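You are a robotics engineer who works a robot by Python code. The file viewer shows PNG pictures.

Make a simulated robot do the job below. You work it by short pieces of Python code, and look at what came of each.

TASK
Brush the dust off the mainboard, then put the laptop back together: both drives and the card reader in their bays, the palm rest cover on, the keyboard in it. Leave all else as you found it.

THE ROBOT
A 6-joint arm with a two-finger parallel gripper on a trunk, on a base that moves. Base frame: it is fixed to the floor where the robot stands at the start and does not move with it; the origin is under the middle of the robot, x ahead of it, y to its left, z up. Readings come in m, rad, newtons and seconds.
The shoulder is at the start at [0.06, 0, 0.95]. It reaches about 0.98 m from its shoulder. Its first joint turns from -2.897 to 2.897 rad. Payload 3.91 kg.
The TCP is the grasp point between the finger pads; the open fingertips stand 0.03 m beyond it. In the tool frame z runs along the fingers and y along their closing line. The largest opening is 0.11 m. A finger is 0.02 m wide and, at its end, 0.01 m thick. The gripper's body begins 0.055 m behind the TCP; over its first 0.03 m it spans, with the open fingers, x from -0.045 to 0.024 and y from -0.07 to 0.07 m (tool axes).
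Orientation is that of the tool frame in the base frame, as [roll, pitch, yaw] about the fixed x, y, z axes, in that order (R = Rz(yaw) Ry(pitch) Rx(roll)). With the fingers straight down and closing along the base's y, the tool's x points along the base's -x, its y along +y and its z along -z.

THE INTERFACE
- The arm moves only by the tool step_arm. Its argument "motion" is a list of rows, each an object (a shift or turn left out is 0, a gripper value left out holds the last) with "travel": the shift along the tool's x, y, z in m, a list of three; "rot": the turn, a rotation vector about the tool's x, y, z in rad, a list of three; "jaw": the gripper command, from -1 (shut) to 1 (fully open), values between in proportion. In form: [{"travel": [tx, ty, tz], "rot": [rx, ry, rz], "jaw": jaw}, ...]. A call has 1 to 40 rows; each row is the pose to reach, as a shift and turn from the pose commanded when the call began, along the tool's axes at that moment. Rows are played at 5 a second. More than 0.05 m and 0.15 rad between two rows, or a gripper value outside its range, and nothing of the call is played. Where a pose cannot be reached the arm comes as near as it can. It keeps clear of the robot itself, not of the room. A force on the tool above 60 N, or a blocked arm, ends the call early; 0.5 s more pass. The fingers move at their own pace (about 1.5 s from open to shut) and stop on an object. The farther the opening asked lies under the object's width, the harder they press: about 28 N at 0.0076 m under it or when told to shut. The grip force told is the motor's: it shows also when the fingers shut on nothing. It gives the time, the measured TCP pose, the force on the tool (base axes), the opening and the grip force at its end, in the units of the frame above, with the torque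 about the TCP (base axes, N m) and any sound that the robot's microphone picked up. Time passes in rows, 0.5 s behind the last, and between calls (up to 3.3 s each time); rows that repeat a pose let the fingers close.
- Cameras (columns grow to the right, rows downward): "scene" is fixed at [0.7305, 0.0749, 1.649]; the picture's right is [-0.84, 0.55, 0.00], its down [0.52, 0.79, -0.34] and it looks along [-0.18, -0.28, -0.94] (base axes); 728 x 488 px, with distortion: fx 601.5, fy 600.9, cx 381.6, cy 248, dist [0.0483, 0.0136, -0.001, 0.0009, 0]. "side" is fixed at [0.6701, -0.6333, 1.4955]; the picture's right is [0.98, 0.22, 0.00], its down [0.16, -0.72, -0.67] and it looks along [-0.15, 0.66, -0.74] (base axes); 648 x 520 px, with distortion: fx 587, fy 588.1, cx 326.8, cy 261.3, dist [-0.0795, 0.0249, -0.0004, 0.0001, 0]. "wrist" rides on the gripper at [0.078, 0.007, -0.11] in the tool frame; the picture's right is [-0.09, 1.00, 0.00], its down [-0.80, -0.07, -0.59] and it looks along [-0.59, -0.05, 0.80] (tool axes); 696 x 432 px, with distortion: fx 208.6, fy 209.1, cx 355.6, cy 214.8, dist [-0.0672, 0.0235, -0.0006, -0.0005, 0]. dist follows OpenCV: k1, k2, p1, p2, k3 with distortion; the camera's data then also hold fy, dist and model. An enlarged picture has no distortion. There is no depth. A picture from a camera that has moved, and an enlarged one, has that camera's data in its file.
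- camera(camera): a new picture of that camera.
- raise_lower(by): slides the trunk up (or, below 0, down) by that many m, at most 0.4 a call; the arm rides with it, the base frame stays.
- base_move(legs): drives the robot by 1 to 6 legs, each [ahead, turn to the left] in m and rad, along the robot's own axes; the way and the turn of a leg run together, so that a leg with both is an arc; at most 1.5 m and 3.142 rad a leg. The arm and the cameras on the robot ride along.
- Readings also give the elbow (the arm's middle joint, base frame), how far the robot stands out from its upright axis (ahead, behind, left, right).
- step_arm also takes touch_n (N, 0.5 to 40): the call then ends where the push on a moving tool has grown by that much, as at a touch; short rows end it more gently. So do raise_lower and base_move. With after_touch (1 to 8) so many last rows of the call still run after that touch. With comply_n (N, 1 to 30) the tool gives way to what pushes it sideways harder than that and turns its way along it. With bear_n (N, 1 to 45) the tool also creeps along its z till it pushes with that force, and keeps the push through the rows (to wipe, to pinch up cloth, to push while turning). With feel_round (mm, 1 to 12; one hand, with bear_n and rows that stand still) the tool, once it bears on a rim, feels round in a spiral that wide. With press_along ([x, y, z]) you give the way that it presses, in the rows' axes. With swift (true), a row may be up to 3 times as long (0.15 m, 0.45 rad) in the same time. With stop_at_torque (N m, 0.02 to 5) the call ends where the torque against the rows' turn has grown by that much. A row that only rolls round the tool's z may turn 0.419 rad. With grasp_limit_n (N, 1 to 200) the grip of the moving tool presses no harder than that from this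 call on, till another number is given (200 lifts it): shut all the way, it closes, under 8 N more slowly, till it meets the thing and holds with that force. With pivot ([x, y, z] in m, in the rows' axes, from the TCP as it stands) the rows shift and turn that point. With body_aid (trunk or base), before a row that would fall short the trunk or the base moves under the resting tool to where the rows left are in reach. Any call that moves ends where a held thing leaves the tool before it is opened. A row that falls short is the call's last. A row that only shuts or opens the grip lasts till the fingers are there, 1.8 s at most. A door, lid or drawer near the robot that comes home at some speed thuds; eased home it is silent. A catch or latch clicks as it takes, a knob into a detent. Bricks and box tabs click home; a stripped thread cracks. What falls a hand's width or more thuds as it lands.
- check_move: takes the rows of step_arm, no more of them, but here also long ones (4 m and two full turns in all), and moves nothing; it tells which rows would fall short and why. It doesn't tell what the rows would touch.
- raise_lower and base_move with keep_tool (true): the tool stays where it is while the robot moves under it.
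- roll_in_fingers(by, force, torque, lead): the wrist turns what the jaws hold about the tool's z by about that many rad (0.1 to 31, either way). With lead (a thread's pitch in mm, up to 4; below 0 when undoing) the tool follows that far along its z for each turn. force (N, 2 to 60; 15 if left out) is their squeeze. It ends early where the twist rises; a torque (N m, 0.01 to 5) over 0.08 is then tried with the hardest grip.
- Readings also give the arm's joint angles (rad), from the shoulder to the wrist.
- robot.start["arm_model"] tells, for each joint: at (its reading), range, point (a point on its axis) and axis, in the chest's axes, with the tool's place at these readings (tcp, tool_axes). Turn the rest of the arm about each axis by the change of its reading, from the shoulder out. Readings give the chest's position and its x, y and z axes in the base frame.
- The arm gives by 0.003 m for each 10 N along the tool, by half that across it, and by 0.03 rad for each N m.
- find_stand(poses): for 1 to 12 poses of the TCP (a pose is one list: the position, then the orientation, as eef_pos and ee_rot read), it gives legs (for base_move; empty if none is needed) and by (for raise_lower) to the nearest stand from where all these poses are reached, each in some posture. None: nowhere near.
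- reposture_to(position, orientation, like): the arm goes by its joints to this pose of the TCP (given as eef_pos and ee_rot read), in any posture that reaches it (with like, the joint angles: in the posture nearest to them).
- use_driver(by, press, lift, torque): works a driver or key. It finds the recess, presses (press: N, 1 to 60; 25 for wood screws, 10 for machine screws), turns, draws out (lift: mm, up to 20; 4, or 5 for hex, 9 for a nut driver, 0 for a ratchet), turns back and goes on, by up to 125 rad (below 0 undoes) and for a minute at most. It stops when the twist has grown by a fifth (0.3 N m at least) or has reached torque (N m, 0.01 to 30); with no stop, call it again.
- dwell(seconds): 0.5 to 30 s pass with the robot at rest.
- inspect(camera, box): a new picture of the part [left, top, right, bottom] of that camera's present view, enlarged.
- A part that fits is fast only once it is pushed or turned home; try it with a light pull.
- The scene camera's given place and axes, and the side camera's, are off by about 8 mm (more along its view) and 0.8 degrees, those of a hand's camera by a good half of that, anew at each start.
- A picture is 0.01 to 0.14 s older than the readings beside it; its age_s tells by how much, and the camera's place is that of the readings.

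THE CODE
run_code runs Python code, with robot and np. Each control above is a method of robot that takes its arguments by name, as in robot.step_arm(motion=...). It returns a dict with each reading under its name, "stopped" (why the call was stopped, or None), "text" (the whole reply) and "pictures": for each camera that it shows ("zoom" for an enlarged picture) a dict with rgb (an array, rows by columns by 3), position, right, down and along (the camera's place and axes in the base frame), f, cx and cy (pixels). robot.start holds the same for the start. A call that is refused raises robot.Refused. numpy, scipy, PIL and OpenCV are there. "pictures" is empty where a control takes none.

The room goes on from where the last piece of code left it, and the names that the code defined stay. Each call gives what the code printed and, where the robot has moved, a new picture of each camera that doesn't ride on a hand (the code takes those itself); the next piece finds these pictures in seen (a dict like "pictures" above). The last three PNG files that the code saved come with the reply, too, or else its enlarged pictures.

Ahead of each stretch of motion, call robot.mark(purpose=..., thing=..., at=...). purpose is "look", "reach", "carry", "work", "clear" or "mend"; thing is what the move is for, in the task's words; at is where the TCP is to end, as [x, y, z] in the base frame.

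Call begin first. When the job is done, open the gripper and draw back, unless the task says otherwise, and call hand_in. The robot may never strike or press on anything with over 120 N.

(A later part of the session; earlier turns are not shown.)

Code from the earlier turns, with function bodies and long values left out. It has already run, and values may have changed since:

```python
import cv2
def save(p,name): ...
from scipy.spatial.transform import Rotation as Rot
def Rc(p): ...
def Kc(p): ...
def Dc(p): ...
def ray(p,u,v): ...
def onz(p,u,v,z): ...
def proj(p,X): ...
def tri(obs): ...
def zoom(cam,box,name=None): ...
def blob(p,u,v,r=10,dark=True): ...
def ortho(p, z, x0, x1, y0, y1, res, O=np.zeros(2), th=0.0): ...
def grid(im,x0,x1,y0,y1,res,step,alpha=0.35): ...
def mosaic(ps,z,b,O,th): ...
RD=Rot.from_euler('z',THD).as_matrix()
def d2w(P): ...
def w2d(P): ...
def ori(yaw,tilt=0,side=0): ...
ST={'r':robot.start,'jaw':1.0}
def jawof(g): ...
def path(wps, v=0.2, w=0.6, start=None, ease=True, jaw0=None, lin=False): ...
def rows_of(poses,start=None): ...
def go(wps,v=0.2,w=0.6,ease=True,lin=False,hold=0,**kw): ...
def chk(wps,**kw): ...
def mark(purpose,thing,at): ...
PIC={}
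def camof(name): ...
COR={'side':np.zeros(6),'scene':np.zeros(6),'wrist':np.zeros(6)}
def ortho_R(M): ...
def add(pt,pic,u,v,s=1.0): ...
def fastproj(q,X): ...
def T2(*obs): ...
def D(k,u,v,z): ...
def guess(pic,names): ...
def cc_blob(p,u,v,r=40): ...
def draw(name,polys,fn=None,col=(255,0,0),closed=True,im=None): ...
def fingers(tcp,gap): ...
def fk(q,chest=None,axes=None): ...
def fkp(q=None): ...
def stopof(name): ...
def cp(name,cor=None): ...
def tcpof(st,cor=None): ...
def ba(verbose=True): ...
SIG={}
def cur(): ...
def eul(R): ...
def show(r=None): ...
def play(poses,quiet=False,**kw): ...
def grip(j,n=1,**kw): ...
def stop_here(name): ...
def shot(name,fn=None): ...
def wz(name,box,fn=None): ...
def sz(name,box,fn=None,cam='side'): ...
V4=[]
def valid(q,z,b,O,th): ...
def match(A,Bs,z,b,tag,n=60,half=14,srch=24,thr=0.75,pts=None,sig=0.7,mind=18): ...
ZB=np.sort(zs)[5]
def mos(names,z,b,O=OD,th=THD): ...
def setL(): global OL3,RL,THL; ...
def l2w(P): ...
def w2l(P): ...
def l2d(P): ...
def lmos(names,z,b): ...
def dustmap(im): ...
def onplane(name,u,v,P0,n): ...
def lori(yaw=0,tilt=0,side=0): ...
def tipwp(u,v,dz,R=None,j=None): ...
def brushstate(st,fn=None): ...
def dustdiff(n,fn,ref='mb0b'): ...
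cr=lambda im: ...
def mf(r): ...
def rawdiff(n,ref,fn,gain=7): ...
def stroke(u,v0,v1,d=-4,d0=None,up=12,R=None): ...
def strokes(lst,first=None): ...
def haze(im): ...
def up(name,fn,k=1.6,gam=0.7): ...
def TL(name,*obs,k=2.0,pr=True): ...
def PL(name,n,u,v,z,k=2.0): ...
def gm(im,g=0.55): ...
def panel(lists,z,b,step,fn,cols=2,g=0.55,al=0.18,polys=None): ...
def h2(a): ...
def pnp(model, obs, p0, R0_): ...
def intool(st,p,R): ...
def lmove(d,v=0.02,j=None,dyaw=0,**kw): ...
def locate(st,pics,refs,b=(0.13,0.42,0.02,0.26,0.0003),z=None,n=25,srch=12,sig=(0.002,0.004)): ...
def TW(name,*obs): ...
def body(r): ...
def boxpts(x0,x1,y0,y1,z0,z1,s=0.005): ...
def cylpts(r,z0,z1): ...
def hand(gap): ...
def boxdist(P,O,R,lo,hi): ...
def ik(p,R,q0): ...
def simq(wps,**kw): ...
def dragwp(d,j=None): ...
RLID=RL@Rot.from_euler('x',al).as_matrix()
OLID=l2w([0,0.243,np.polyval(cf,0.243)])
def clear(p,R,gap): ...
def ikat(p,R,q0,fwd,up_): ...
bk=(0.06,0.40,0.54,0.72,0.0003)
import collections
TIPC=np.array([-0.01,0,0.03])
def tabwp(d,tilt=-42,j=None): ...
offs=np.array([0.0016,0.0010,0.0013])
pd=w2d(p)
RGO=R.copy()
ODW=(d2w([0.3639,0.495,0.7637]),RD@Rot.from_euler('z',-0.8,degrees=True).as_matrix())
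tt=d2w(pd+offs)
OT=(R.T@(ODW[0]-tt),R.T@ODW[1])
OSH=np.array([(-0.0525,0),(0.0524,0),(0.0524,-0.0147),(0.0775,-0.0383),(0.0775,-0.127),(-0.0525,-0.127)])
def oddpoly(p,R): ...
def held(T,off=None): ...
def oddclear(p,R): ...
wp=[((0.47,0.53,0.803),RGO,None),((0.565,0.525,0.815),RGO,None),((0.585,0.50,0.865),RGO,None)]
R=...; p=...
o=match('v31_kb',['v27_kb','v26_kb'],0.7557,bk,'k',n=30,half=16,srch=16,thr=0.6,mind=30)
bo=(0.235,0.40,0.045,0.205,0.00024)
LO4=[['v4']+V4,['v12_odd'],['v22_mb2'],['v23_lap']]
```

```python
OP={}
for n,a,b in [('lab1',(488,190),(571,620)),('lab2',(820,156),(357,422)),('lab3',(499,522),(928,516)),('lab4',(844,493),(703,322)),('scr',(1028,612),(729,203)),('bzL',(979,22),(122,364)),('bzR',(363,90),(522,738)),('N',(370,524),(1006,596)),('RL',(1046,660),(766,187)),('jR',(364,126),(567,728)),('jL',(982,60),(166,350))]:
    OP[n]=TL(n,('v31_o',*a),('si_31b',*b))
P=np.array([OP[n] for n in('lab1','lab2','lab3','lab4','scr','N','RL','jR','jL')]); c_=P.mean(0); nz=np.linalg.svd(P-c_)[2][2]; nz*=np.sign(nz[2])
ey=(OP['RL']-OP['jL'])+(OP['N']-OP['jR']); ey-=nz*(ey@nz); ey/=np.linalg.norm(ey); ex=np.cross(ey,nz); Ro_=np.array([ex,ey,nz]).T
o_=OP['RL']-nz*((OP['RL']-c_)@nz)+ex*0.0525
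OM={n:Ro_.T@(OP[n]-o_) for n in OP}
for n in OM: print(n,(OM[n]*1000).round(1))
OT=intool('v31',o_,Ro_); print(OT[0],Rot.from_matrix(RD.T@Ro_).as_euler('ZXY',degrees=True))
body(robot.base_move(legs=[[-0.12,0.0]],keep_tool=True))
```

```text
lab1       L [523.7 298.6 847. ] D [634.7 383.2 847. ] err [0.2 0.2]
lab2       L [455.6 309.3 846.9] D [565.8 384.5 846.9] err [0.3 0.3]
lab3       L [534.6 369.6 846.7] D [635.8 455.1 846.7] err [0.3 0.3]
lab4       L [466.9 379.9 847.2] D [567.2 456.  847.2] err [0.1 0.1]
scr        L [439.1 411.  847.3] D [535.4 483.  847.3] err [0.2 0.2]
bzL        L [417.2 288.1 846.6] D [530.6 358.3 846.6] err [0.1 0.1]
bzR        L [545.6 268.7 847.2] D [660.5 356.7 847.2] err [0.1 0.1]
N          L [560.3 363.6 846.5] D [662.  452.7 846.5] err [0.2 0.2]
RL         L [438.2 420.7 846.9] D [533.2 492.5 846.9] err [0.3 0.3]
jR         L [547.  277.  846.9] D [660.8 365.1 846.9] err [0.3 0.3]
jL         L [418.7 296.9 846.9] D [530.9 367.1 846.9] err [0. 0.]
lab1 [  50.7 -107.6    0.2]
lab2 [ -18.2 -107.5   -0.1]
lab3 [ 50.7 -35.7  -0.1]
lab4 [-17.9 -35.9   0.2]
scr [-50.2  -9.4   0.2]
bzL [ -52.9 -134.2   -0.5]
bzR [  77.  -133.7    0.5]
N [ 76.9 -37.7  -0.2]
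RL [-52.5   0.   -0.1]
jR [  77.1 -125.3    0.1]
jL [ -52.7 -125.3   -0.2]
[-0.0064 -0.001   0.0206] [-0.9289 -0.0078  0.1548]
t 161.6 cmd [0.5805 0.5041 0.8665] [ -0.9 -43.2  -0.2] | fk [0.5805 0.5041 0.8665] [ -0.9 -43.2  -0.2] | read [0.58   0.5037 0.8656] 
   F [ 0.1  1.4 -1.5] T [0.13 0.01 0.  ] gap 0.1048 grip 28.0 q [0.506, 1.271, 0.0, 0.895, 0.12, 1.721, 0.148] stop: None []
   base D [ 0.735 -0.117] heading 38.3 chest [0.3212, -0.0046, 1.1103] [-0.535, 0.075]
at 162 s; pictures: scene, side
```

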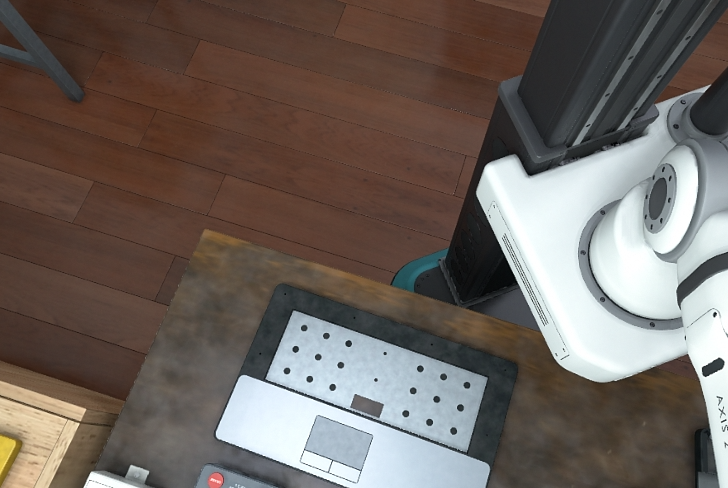

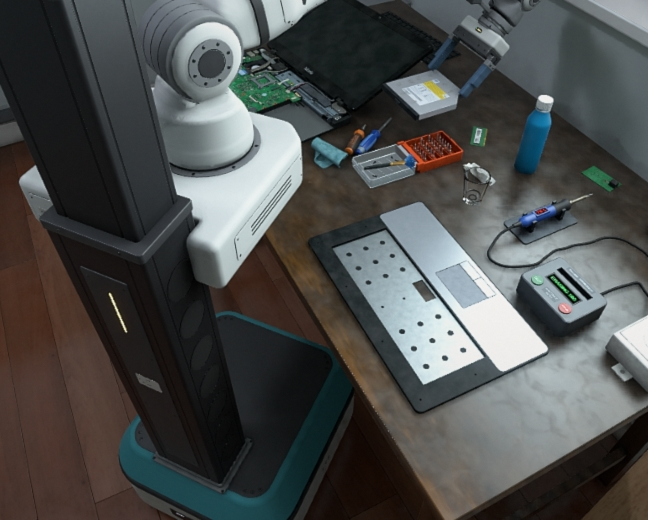

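```python
def forobj(T,po,Ro_,j=None,off=(0,0,0)):
    R=Ro_@T[1].T; return (w2d(po-R@T[0])-np.array(off),R,j)
def RzL(a,rx=0,ry=0): return RL@Rot.from_euler('ZXY',[a,rx,ry],degrees=True).as_matrix()
wp=[forobj(OT,d2w([0.53,0.36,0.862]),RzL(18)),forobj(OT,d2w([0.44,0.21,0.835]),RzL(68)),forobj(OT,l2w([0.262,0.110,0.795]),RzL(90),off=(0.002,0,0.001))]
for p,R,j in path(wp,v=0.12,w=0.5):
    c=clear(p,R,0.105); print(w2d(p).round(3),{k:v[0] for k,v in c.items()},oddclear(p,R))
print(simq(wp)[[0,-3,-1]].round(2)); chk(wp)
mark('carry','optical drive',forobj(OT,l2w([0.2595,0.110,0.775]),RzL(90))[0])
go(wp,v=0.12,w=0.5)
shot('v32','a.png'); wz('v32_o',[215,40,475,245],'b.png'); wz('v32_mb',[180,160,520,250]); wz('v32_r',[420,20,640,240]); wz('v32_l',[120,20,320,220],'c.png')
```

```text
[0.579 0.5   0.867] {'fing': 33.8, 'body': 49.8, 'wrist': 116.7, 'cam': 141.2} (np.float64(41.0), 835)
[0.574 0.487 0.87 ] {'fing': 28.1, 'body': 40.7, 'wrist': 107.0, 'cam': 141.8} (np.float64(39.9), 837)
[0.567 0.466 0.873] {'fing': 24.1, 'body': 39.2, 'wrist': 93.5, 'cam': 145.4} (np.float64(33.4), 841)
[0.558 0.444 0.876] {'fing': 24.7, 'body': 47.6, 'wrist': 83.1, 'cam': 146.2} (np.float64(28.2), 844)
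[0.549 0.422 0.879] {'fing': 32.6, 'body': 45.9, 'wrist': 77.8, 'cam': 150.3} (np.float64(30.1), 846)
[0.54  0.401 0.88 ] {'fing': 41.6, 'body': 46.8, 'wrist': 78.8, 'cam': 155.6} (np.float64(37.3), 848)
[0.531 0.381 0.881] {'fing': 50.1, 'body': 53.0, 'wrist': 83.3, 'cam': 161.9} (np.float64(44.7), 849)
[0.522 0.362 0.881] {'fing': 57.7, 'body': 58.2, 'wrist': 89.8, 'cam': 166.8} (np.float64(50.6), 849)
[0.512 0.343 0.881] {'fing': 64.5, 'body': 61.3, 'wrist': 96.4, 'cam': 171.9} (np.float64(54.8), 849)
[0.502 0.324 0.879] {'fing': 70.3, 'body': 66.0, 'wrist': 102.4, 'cam': 177.0} (np.float64(57.0), 847)
[0.491 0.306 0.877] {'fing': 66.3, 'body': 70.3, 'wrist': 108.0, 'cam': 181.5} (np.float64(57.1), 845)
[0.481 0.288 0.874] {'fing': 60.0, 'body': 74.1, 'wrist': 112.9, 'cam': 185.3} (np.float64(54.9), 842)
[0.47  0.271 0.871] {'fing': 55.4, 'body': 77.4, 'wrist': 117.5, 'cam': 188.6} (np.float64(50.2), 839)
[0.459 0.254 0.867] {'fing': 53.4, 'body': 80.3, 'wrist': 121.6, 'cam': 191.5} (np.float64(45.1), 835)
[0.449 0.238 0.863] {'fing': 52.9, 'body': 82.8, 'wrist': 125.4, 'cam': 193.4} (np.float64(44.1), 830)
[0.438 0.222 0.858] {'fing': 52.7, 'body': 84.9, 'wrist': 128.9, 'cam': 194.3} (np.float64(43.1), 826)
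[0.428 0.207 0.853] {'fing': 54.4, 'body': 87.6, 'wrist': 131.9, 'cam': 194.6} (np.float64(42.0), 821)
[0.417 0.193 0.845] {'fing': 56.3, 'body': 87.2, 'wrist': 132.6, 'cam': 192.7} (np.float64(41.4), 813)
[0.407 0.18  0.834] {'fing': 59.4, 'body': 83.1, 'wrist': 133.4, 'cam': 189.5} (np.float64(43.0), 802)
[0.398 0.168 0.823] {'fing': 62.5, 'body': 81.5, 'wrist': 135.6, 'cam': 186.5} (np.float64(48.2), 791)
[0.392 0.16  0.816] {'fing': 65.8, 'body': 82.5, 'wrist': 137.9, 'cam': 185.0} (np.float64(53.2), 784)
[0.39  0.158 0.813] {'fing': 67.2, 'body': 83.3, 'wrist': 138.9, 'cam': 184.6} (np.float64(55.1), 781)
[[ 0.46  1.18  0.    1.07  0.08  1.63  0.1   0.  ]
 [-0.35  0.92  0.    1.88 -0.37  1.07 -0.17  0.  ]
 [-0.47  0.97  0.    1.89 -0.46  1.01 -0.18  0.  ]]
every row is in reach
t 166.5 cmd [0.3901 0.1581 0.8134] [ 97.7 -43.3  -0.3] | fk [0.3896 0.1568 0.8144] [ 97.9 -43.4  -0.2] | read [0.3879 0.1575 0.8144] 
   F [ 0.6 -0.7 -2.9] T [-0.04  0.14 -0.01] gap 0.1048 grip 27.8 q [-0.475, 0.965, 0.0, 1.885, -0.452, 1.012, -0.18] stop: None []
at 167 s; pictures: scene, side, a.png, b.png, c.png
```

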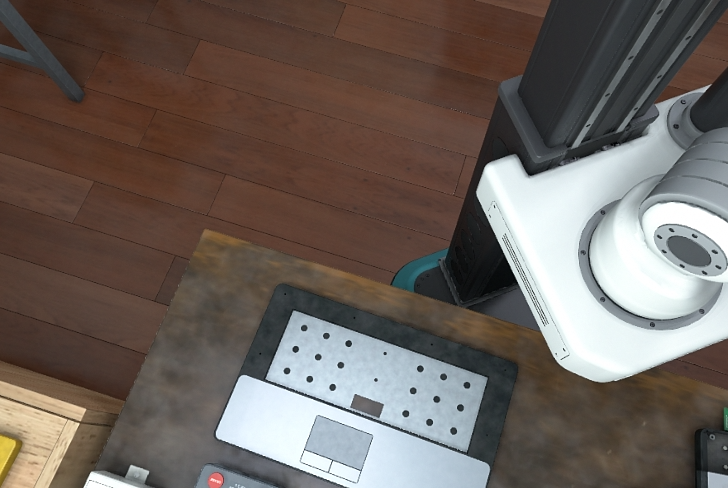

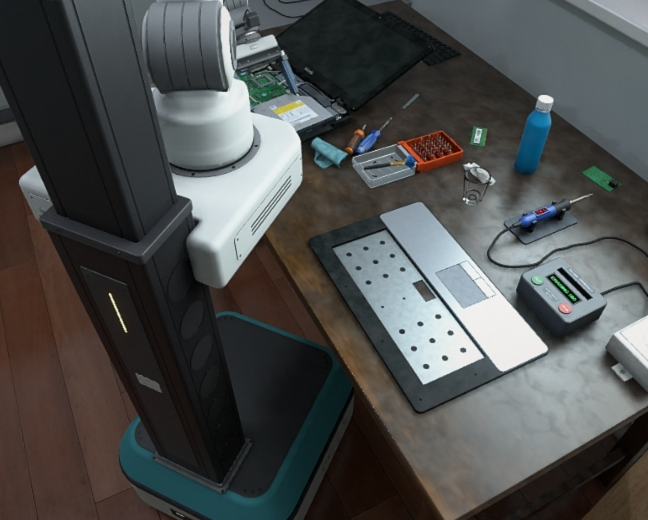

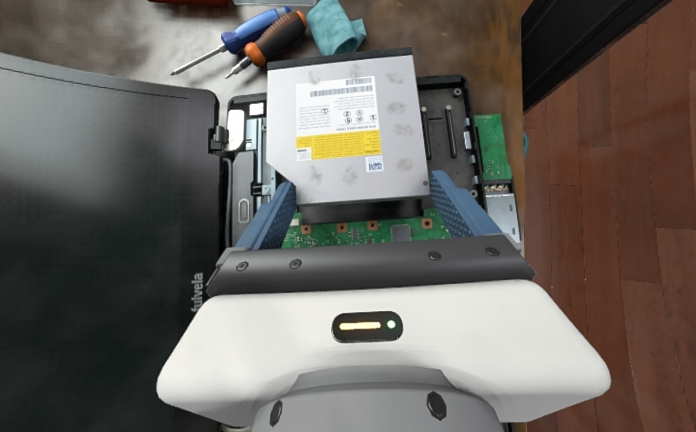

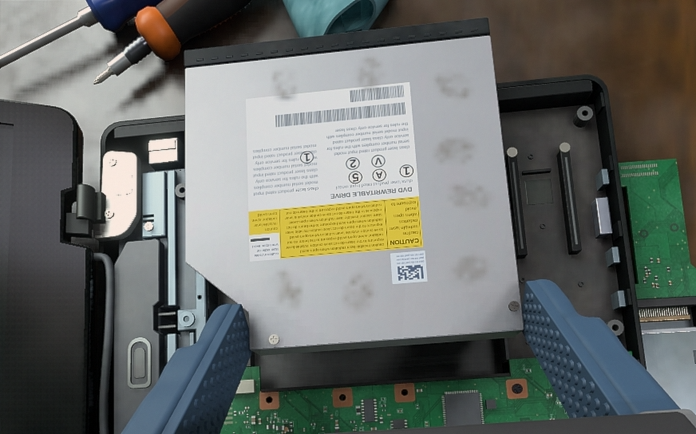

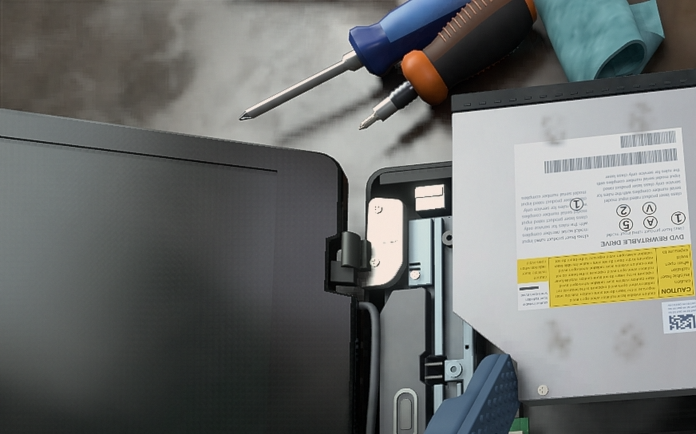

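```python
def corner(name,u,v,w=4):
    g=cv2.cvtColor(PIC[name]['rgb'],cv2.COLOR_RGB2GRAY); c=np.array([[[u,v]]],np.float32)
    cv2.cornerSubPix(g,c,(w,w),(-1,-1),(cv2.TERM_CRITERIA_EPS|cv2.TERM_CRITERIA_COUNT,30,0.01)); return float(c[0,0,0]),float(c[0,0,1])
def track(a,b,pts,h=12,s=14):
    A=cv2.cvtColor(PIC[a]['rgb'],cv2.COLOR_RGB2GRAY).astype(np.float32); B=cv2.cvtColor(PIC[b]['rgb'],cv2.COLOR_RGB2GRAY).astype(np.float32); out=[]
    for u,v in pts:
        u0,v0=int(round(u)),int(round(v)); c=cv2.matchTemplate(B[v0-h-s:v0+h+s+1,u0-h-s:u0+h+s+1],A[v0-h:v0+h+1,u0-h:u0+h+1],cv2.TM_CCOEFF_NORMED)
        _,mx,_,(x,y)=cv2.minMaxLoc(c)
        if x in(0,2*s) or y in(0,2*s): out.append(None); continue
        dx=0.5*(c[y,x-1]-c[y,x+1])/(c[y,x-1]-2*mx+c[y,x+1]); dy=0.5*(c[y-1,x]-c[y+1,x])/(c[y-1,x]-2*mx+c[y+1,x]); out.append((u+x-s+dx,v+y-s+dy,mx))
    return out
OPX=[(306,154),(352,160),(378,174),(406,169),(411,272),(260,238),(392,215),(375,89),(285,117),(274,339),(398,88)]
o31=(tcpof('v31')[0]+tcpof('v31')[1]@OT[0],tcpof('v31')[1]@OT[1])
OM2={i:o31[1].T@(onplane('v31_o',*a,o31[0],o31[1][:,2])-o31[0]) for i,a in enumerate(OPX)}
def oddpose(st):
    t,Rt=tcpof(st); tr=track('v31_o',st+'_o',OPX); ob=[(st+'_o',i,a[0],a[1]) for i,a in enumerate(tr) if a and a[2]>0.7]
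    p_,R_,e=pnp(OM2,ob,t+Rt@OT[0],Rt@OT[1]); print('drive L',(w2l(p_)*1000).round(1),Rot.from_matrix(RL.T@R_).as_euler('ZXY',degrees=True).round(2),'bezel',(w2l(p_+R_@[0.0122,-0.134,0])*1000).round(1),len(ob),round(e,2)); return p_,R_
REF=['v12_t10','v12_t11','v12_odd','v22_mb2','v4_t10','v4_t11','v4_t00','v4_t01','v4_t02']
o=match('v32_mb',REF,ZB+0.0003,(0.33,0.42,0.06,0.24,0.0003),'m',n=20,half=14,srch=16,thr=0.72,mind=20)
o+=match('v32_r',REF,0.7655,(0.40,0.54,0.052,0.115,0.0003),'m',n=12,half=14,srch=16,thr=0.75,mind=25)
o+=match('v32_l',REF,0.770,(0.37,0.50,0.245,0.29,0.0003),'m',n=10,half=14,srch=16,thr=0.75,mind=25)
print(collections.Counter(x[0].split('_')[2] for x in o))
t,Rt=locate('v32',[],[],sig=(0.004,0.004)); p_,R_=oddpose('v32'); OT2=intool('v32',p_,R_)
print((w2l(t)-w2l(cur()[0]))*1000)
```

```text
Counter({'mb': 31, 'r': 21, 'l': 13})
v32 matches 0 corr [ 1.4 -1.3  0.3] [-0.01 -0.02 -0.08] tcp L [251.7 108.  814.8] [ 97.78 -43.39  -0.2 ]
drive L [261.4 109.  795.3] [89.95  1.04  0.04] bezel [395.4 121.1 792.9] 11 0.1
[ 1.1766 -1.2131  1.4027]
at 167 s; pictures: none, as the robot has not moved
```

```python
p,R=cur()
def rel(d,R2=None,j=None): return (w2d(p+RL@np.array(d)/1000),R if R2 is None else R2,j)
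r=go([rel([-1.6,1.0,-5]),rel([-1.9,1.0,-19.5])],v=0.015,touch_n=2.5)
def oddcheck(st):
    shot(st); wz(st+'_o',[215,40,475,245],'a.png'); wz(st+'_r',[420,20,640,240]); wz(st+'_l',[120,20,320,220]); wz(st+'_mb',[180,160,520,250])
    o=match(st+'_mb',['v32_mb'],ZB+0.0003,(0.33,0.42,0.06,0.24,0.0003),'m',n=12,half=14,srch=16,thr=0.72,mind=20)
    o+=match(st+'_r',['v32_r'],0.7655,(0.40,0.54,0.052,0.115,0.0003),'m',n=10,half=14,srch=16,thr=0.75,mind=25)
    o+=match(st+'_l',['v32_l'],0.770,(0.37,0.50,0.255,0.29,0.0003),'m',n=8,half=14,srch=16,thr=0.75,mind=25)
    print(len(o)); locate(st,[],[],sig=(0.003,0.004)); return oddpose(st)
p_,R_=oddcheck('v33'); sz('si_33',[250,70,358,156],'b.png')
```

```text
t 168.7 cmd [0.3881 0.1588 0.7939] [ 97.7 -43.3  -0.3] | fk [0.3883 0.158  0.7947] [ 97.7 -43.2  -0.2] | read [0.3888 0.158  0.794 ] 
   F [-0.3 -0.2 -1.7] T [-0.06  0.12  0.  ] gap 0.1048 grip 28.1 q [-0.473, 1.012, 0.0, 1.859, -0.457, 0.991, -0.169] stop: None []
21
v33 matches 0 corr [ 1.6 -1.3 -0. ] [-0.01 -0.01  0.06] tcp L [250.7 109.5 794.6] [ 97.76 -43.24  -0.21]
drive L [260.4 110.6 775.1] [89.94  1.22  0.05] bezel [394.4 122.6 772.3] 11 0.09
at 169 s; pictures: scene, side, a.png, b.png
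```

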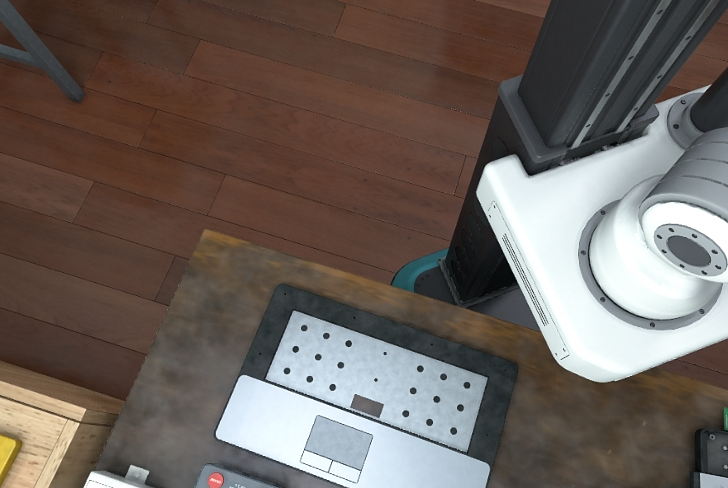

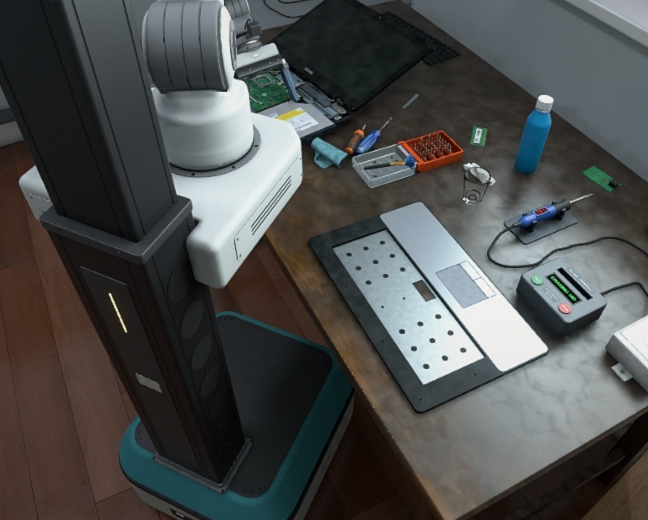

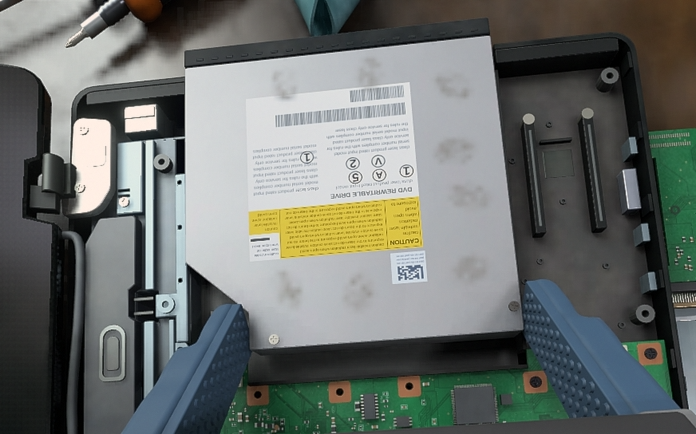

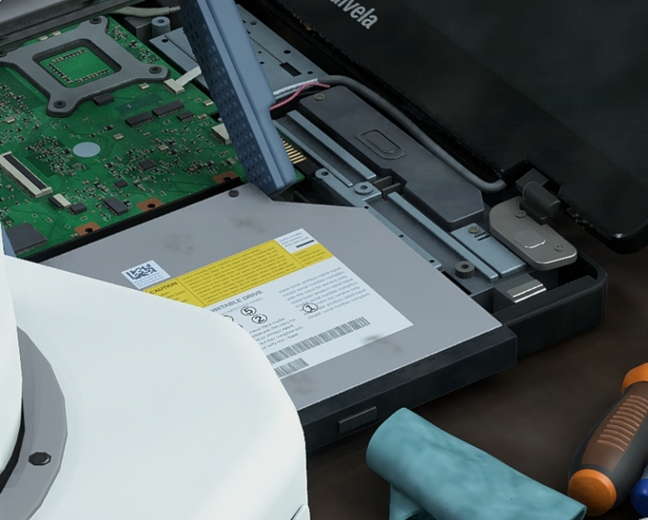

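```python
grip(1.0)
shot('v34'); wz('v34_o',[215,40,475,245],'c.png'); COR['@v34']=COR['@v33'].copy(); p_,R_=oddpose('v34')
OFFL=np.array([1.0,-0.7,0.6])   # true minus commanded, laptop axes, mm
def lwp(u,v,z,R,j=None): return (l2d((np.array([u,v,z])-OFFL)/1000),R,j)
RP=lori(90,0)
wp=[lwp(247,109.5,812,lori(90,-42)),lwp(330,116,828,lori(90,-20),jawof(0.10)),lwp(409,122,820,RP,jawof(0.09)),lwp(411,122,803,RP)]
chk(wp+[lwp(411,122,791,RP),lwp(392,122,791,RP)]); print(simq(wp)[-1].round(2))
if abs(w2l(p_)[2]-0.7704)<0.0015:
    mark('reach','optical drive',lwp(411,122,791,RP)[0])
    go(wp,v=[0.06,0.12,0.12,0.05])
    shot('v35','a.png'); sz('si_35',[250,60,370,156],'b.png')
```

```text
t 169.3 cmd [0.3881 0.1588 0.7939] [ 97.7 -43.3  -0.3] | fk [0.3891 0.1584 0.7933] [ 97.7 -43.2  -0.1] | read [0.3887 0.1581 0.7939] 
   F [ 0.4 -0.   0.7] T [-0.02  0.01  0.02] gap 0.11 grip 0.0 q [-0.471, 1.012, 0.0, 1.859, -0.457, 0.991, -0.171] stop: None ['mean force: [-0.06, 0.11, -0.47]']
drive L [261.  110.8 770. ] [89.87 -0.16  0.3 ] bezel [395.  122.7 770.3] 10 0.13
would fall short: row 8, 9, 10, 11 (row 8: the arm can't take that pose from this posture; short by 0.004 m and 0.017 rad; another posture of the arm reaches the last pose; with body_aid the robot looks for a place from which the rows are in reach)
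[ 0.14  0.74  0.    2.49 -0.   -0.09 -1.18  0.  ]
t 172.2 cmd [0.5462 0.1934 0.8024] [97.9  0.   0. ] | fk [0.5422 0.1914 0.8224] [97.6 -2.6  0.5] | read [0.5405 0.1907 0.824 ] 
   F [-0.3 -0.  -0.7] T [-0.01  0.03  0.05] gap 0.0896 grip 0.0 q [0.098, 0.674, 0.0, 2.491, -1.489, 0.037, 0.356] stop: None ["out of reach, approached as far as the arm can: row 10 (row 10: the arm can't take that pose from this posture; short by 0.006 m and 0.035 rad)"]
at 172 s; pictures: scene, side, c.png, a.png, b.png
```

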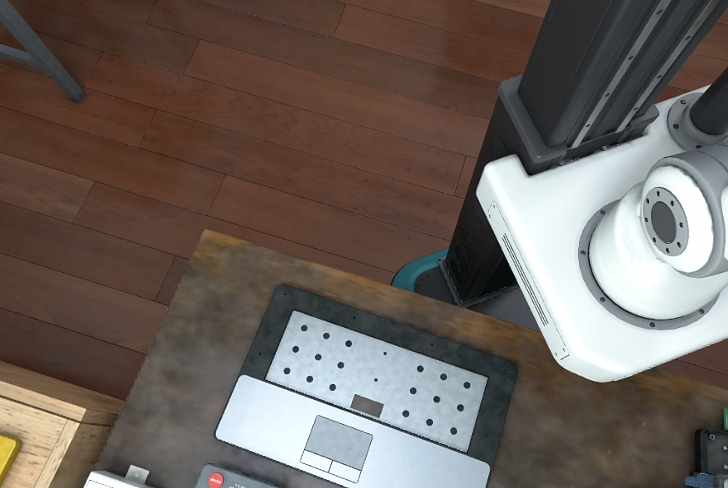

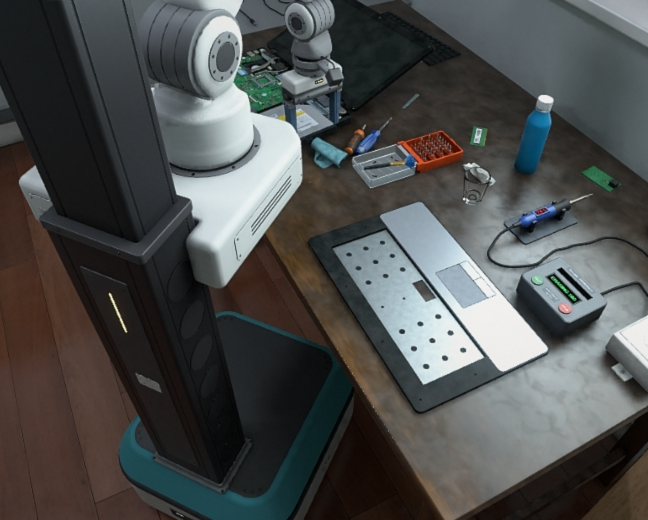

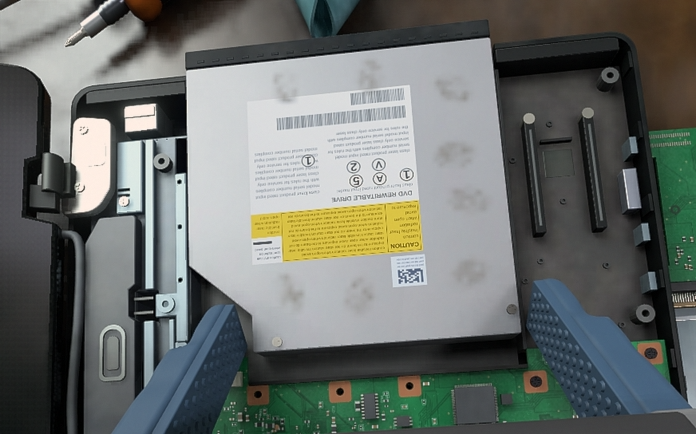

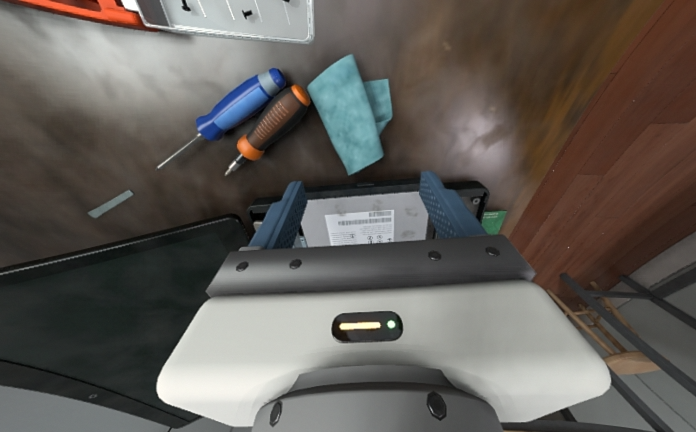

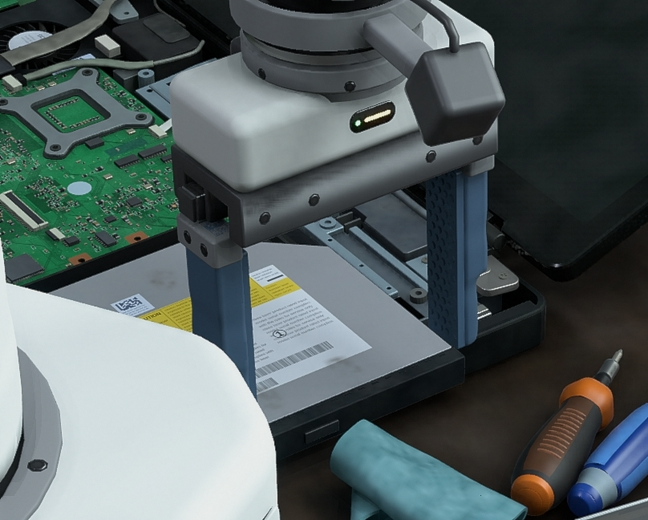

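```python
def play(poses,quiet=False,**kw):
    i=0
    while i<len(poses):
        n=len(poses)-i; n=n if n<=40 else (40 if n>=46 else n-6)
        ch=poses[i:i+n]; i+=n
        r=robot.step_arm(motion=rows_of(ch),**kw); ST['r']=r; ST['jaw']=ch[-1][2]
        short='out of reach' in r['text']
        if short and not r['stopped']: r['stopped']='short'
        if r['stopped'] or kw.get('bear_n') or kw.get('comply_n'): ST['cmd']=fkp()
        else: ST['cmd']=(ch[-1][0],ch[-1][1])
        if r['stopped']: break
    if not quiet: show()
    return r
def chk(wps,**kw):
    ps=path(wps,**kw); k=int(np.ceil(len(ps)/38)); ps=ps[::-1][::k][::-1]
    tx=robot.check_move(motion=rows_of(ps))['text']; print(tx); return tx.startswith('every row')
ST['cmd']=fkp(); show()
def cwp(u,v,z,R,j=None): return (w2d(l2w((np.array([u,v,z])-OFFL)/1000)-R@TIPC),R,j)   # by the fingers' lower edge
for tl in(-8,-12,-16):
    RP=lori(90,tl); wp=[cwp(402,122,782,RP),cwp(402,122,761,RP),cwp(383,122,761,RP)]
    print(tl); print(simq(wp,v=0.03).round(2)[::2]); chk(wp,v=0.03)
```

```text
t 172.2 cmd [0.5422 0.1914 0.8224] [97.6 -2.6  0.5] | fk [0.5422 0.1914 0.8224] [97.6 -2.6  0.5] | read [0.5405 0.1907 0.824 ] 
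   F [-0.3 -0.  -0.7] T [-0.01  0.03  0.05] gap 0.0896 grip 0.0 q [0.098, 0.674, 0.0, 2.491, -1.489, 0.037, 0.356] stop: None ["out of reach, approached as far as the arm can: row 10 (row 10: the arm can't take that pose from this posture; short by 0.006 m and 0.035 rad)"]
-8
[[ 0.07  0.69  0.    2.48 -1.37  0.08  0.26  0.  ]
 [ 0.04  0.78  0.    2.44 -1.68  0.12  0.6   0.  ]
 [-0.    0.78  0.    2.42 -1.47  0.12  0.44  0.  ]]
every row is in reach
-12
[[ 0.05  0.7   0.    2.47 -1.2   0.11  0.12  0.  ]
 [ 0.    0.79  0.    2.42 -1.34  0.19  0.3   0.  ]
 [-0.04  0.79  0.    2.39 -1.18  0.19  0.19  0.  ]]
every row is in reach
-16
[[ 0.05  0.69  0.    2.46 -1.14  0.12  0.06  0.  ]
 [-0.04  0.79  0.    2.4  -1.13  0.26  0.14  0.  ]
 [-0.07  0.8   0.    2.37 -1.06  0.26  0.1   0.  ]
 [-0.09  0.8   0.    2.36 -1.02  0.27  0.07  0.  ]]
every row is in reach
at 172 s; pictures: scene, side
```

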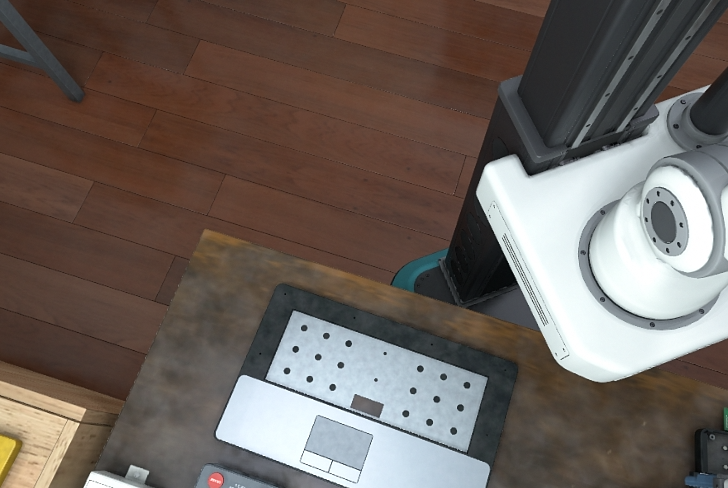

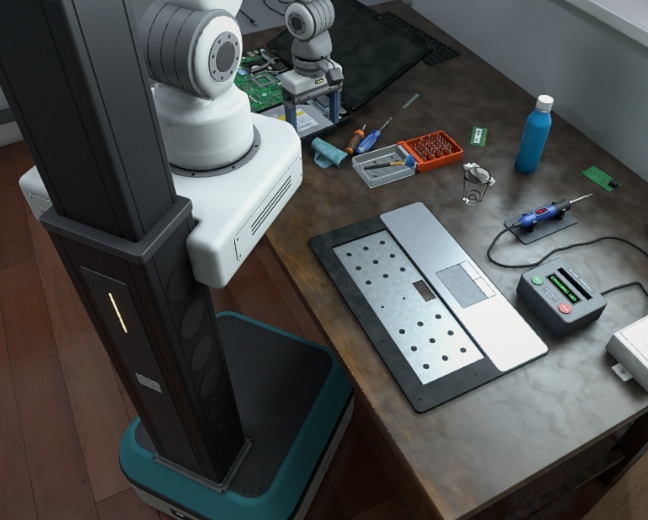

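```python
cl=np.array([w2l(onz(cp('v35'),*a,0.758))[:2]*1000 for a in [(310,82),(352,55),(390,82),(391,118),(383,155),(347,173),(228,172),(243,155)]]); print(cl.round(0))
RP=lori(90,-12)
r=go([cwp(403,122,782,RP),cwp(403,122,762,RP)],v=0.04,w=0.3)
shot('v36'); wz('v36_a',[215,100,495,245],'a.png')
if not r['stopped']:
    mark('work','optical drive',cwp(384,122,762,RP)[0])
    r=go([cwp(381,122,762,RP)],v=0.012,ease=False,touch_n=7)
    shot('v37'); wz('v37_a',[215,100,495,245],'b.png'); sz('si_37',[250,60,370,156],'c.png')
```

```text
[[481. 154.]
 [495. 120.]
 [476.  93.]
 [450.  93.]
 [419. 100.]
 [405. 134.]
 [417. 246.]
 [432. 226.]]
t 174.3 cmd [0.5418 0.1928 0.7928] [ 97.9 -12.   -0. ] | fk [0.5414 0.1926 0.7933] [ 98.1 -12.    0. ] | read [0.5403 0.1925 0.7936] 
   F [ 0.5 -0.5 -0.4] T [0.01 0.02 0.01] gap 0.0896 grip 0.1 q [0.002, 0.784, 0.0, 2.421, -1.34, 0.185, 0.3] stop: None []
t 177.1 cmd [0.5228 0.1904 0.7932] [ 97.8 -12.3  -0.1] | fk [0.5228 0.1904 0.7932] [ 97.8 -12.3  -0.1] | read [0.5217 0.1903 0.7935] 
   F [ 1.4 -0.3  1. ] T [-0.02 -0.05 -0.06] gap 0.0896 grip 0.0 q [-0.049, 0.787, 0.0, 2.391, -1.147, 0.197, 0.161] stop: stopped in row 10: the force on the tool changed by as much as was asked; the commanded pose now lies on the row's line, as far along as the tool got ["stopped in row 10: the force on the tool changed by as much as was asked; the commanded pose now lies on the row's line, as far along as the tool got"]
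at 177 s; pictures: scene, side, a.png, b.png, c.png
```

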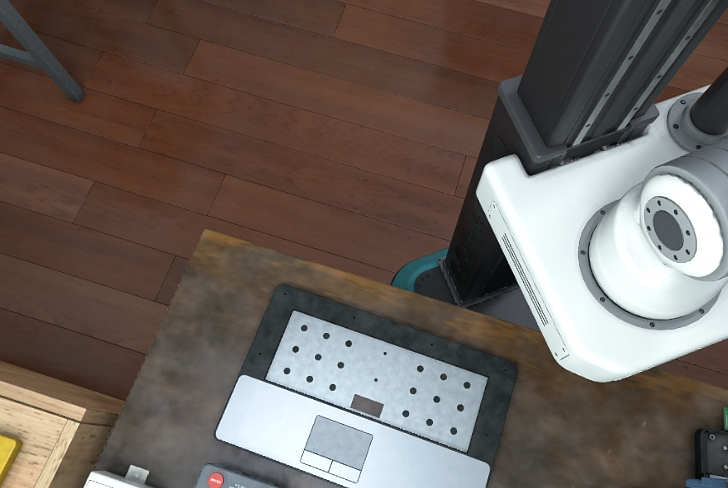

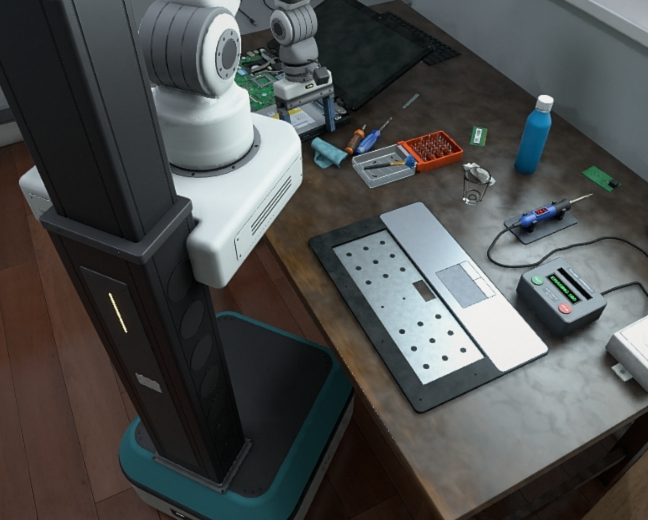

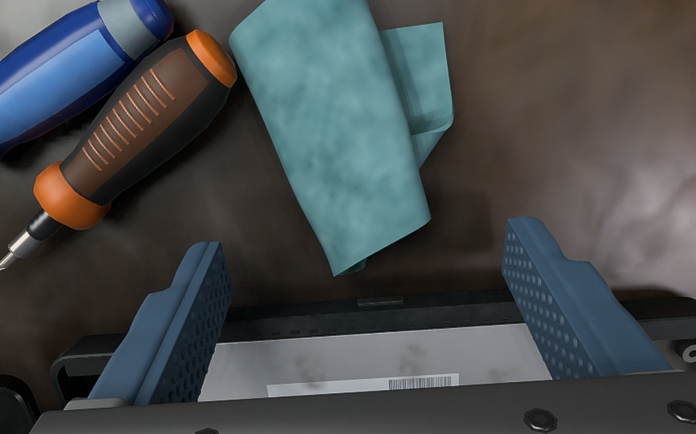

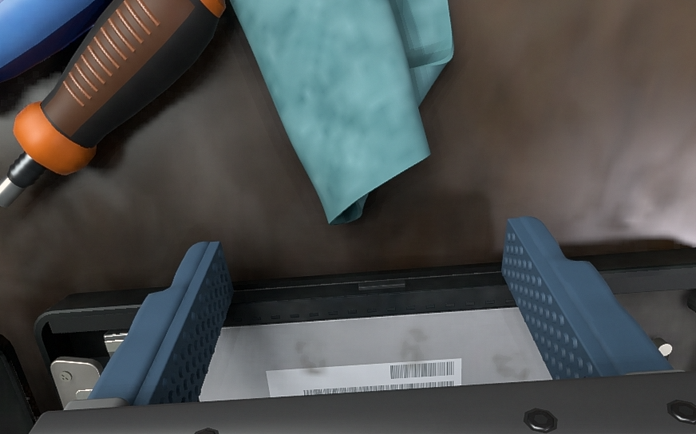

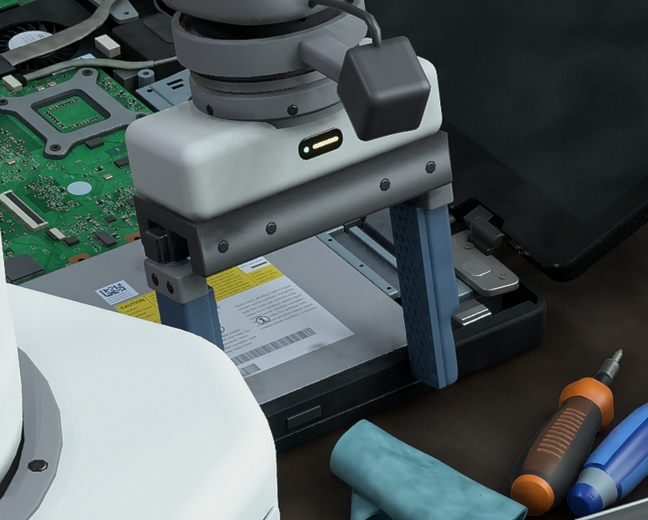

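```python
up('si_cr','a.png',2,0.55); up('v4_cr','b.png',2,0.55); up('v33_r','c.png',2,0.55)
```

```text
at 177 s; pictures: a.png, b.png, c.png
```

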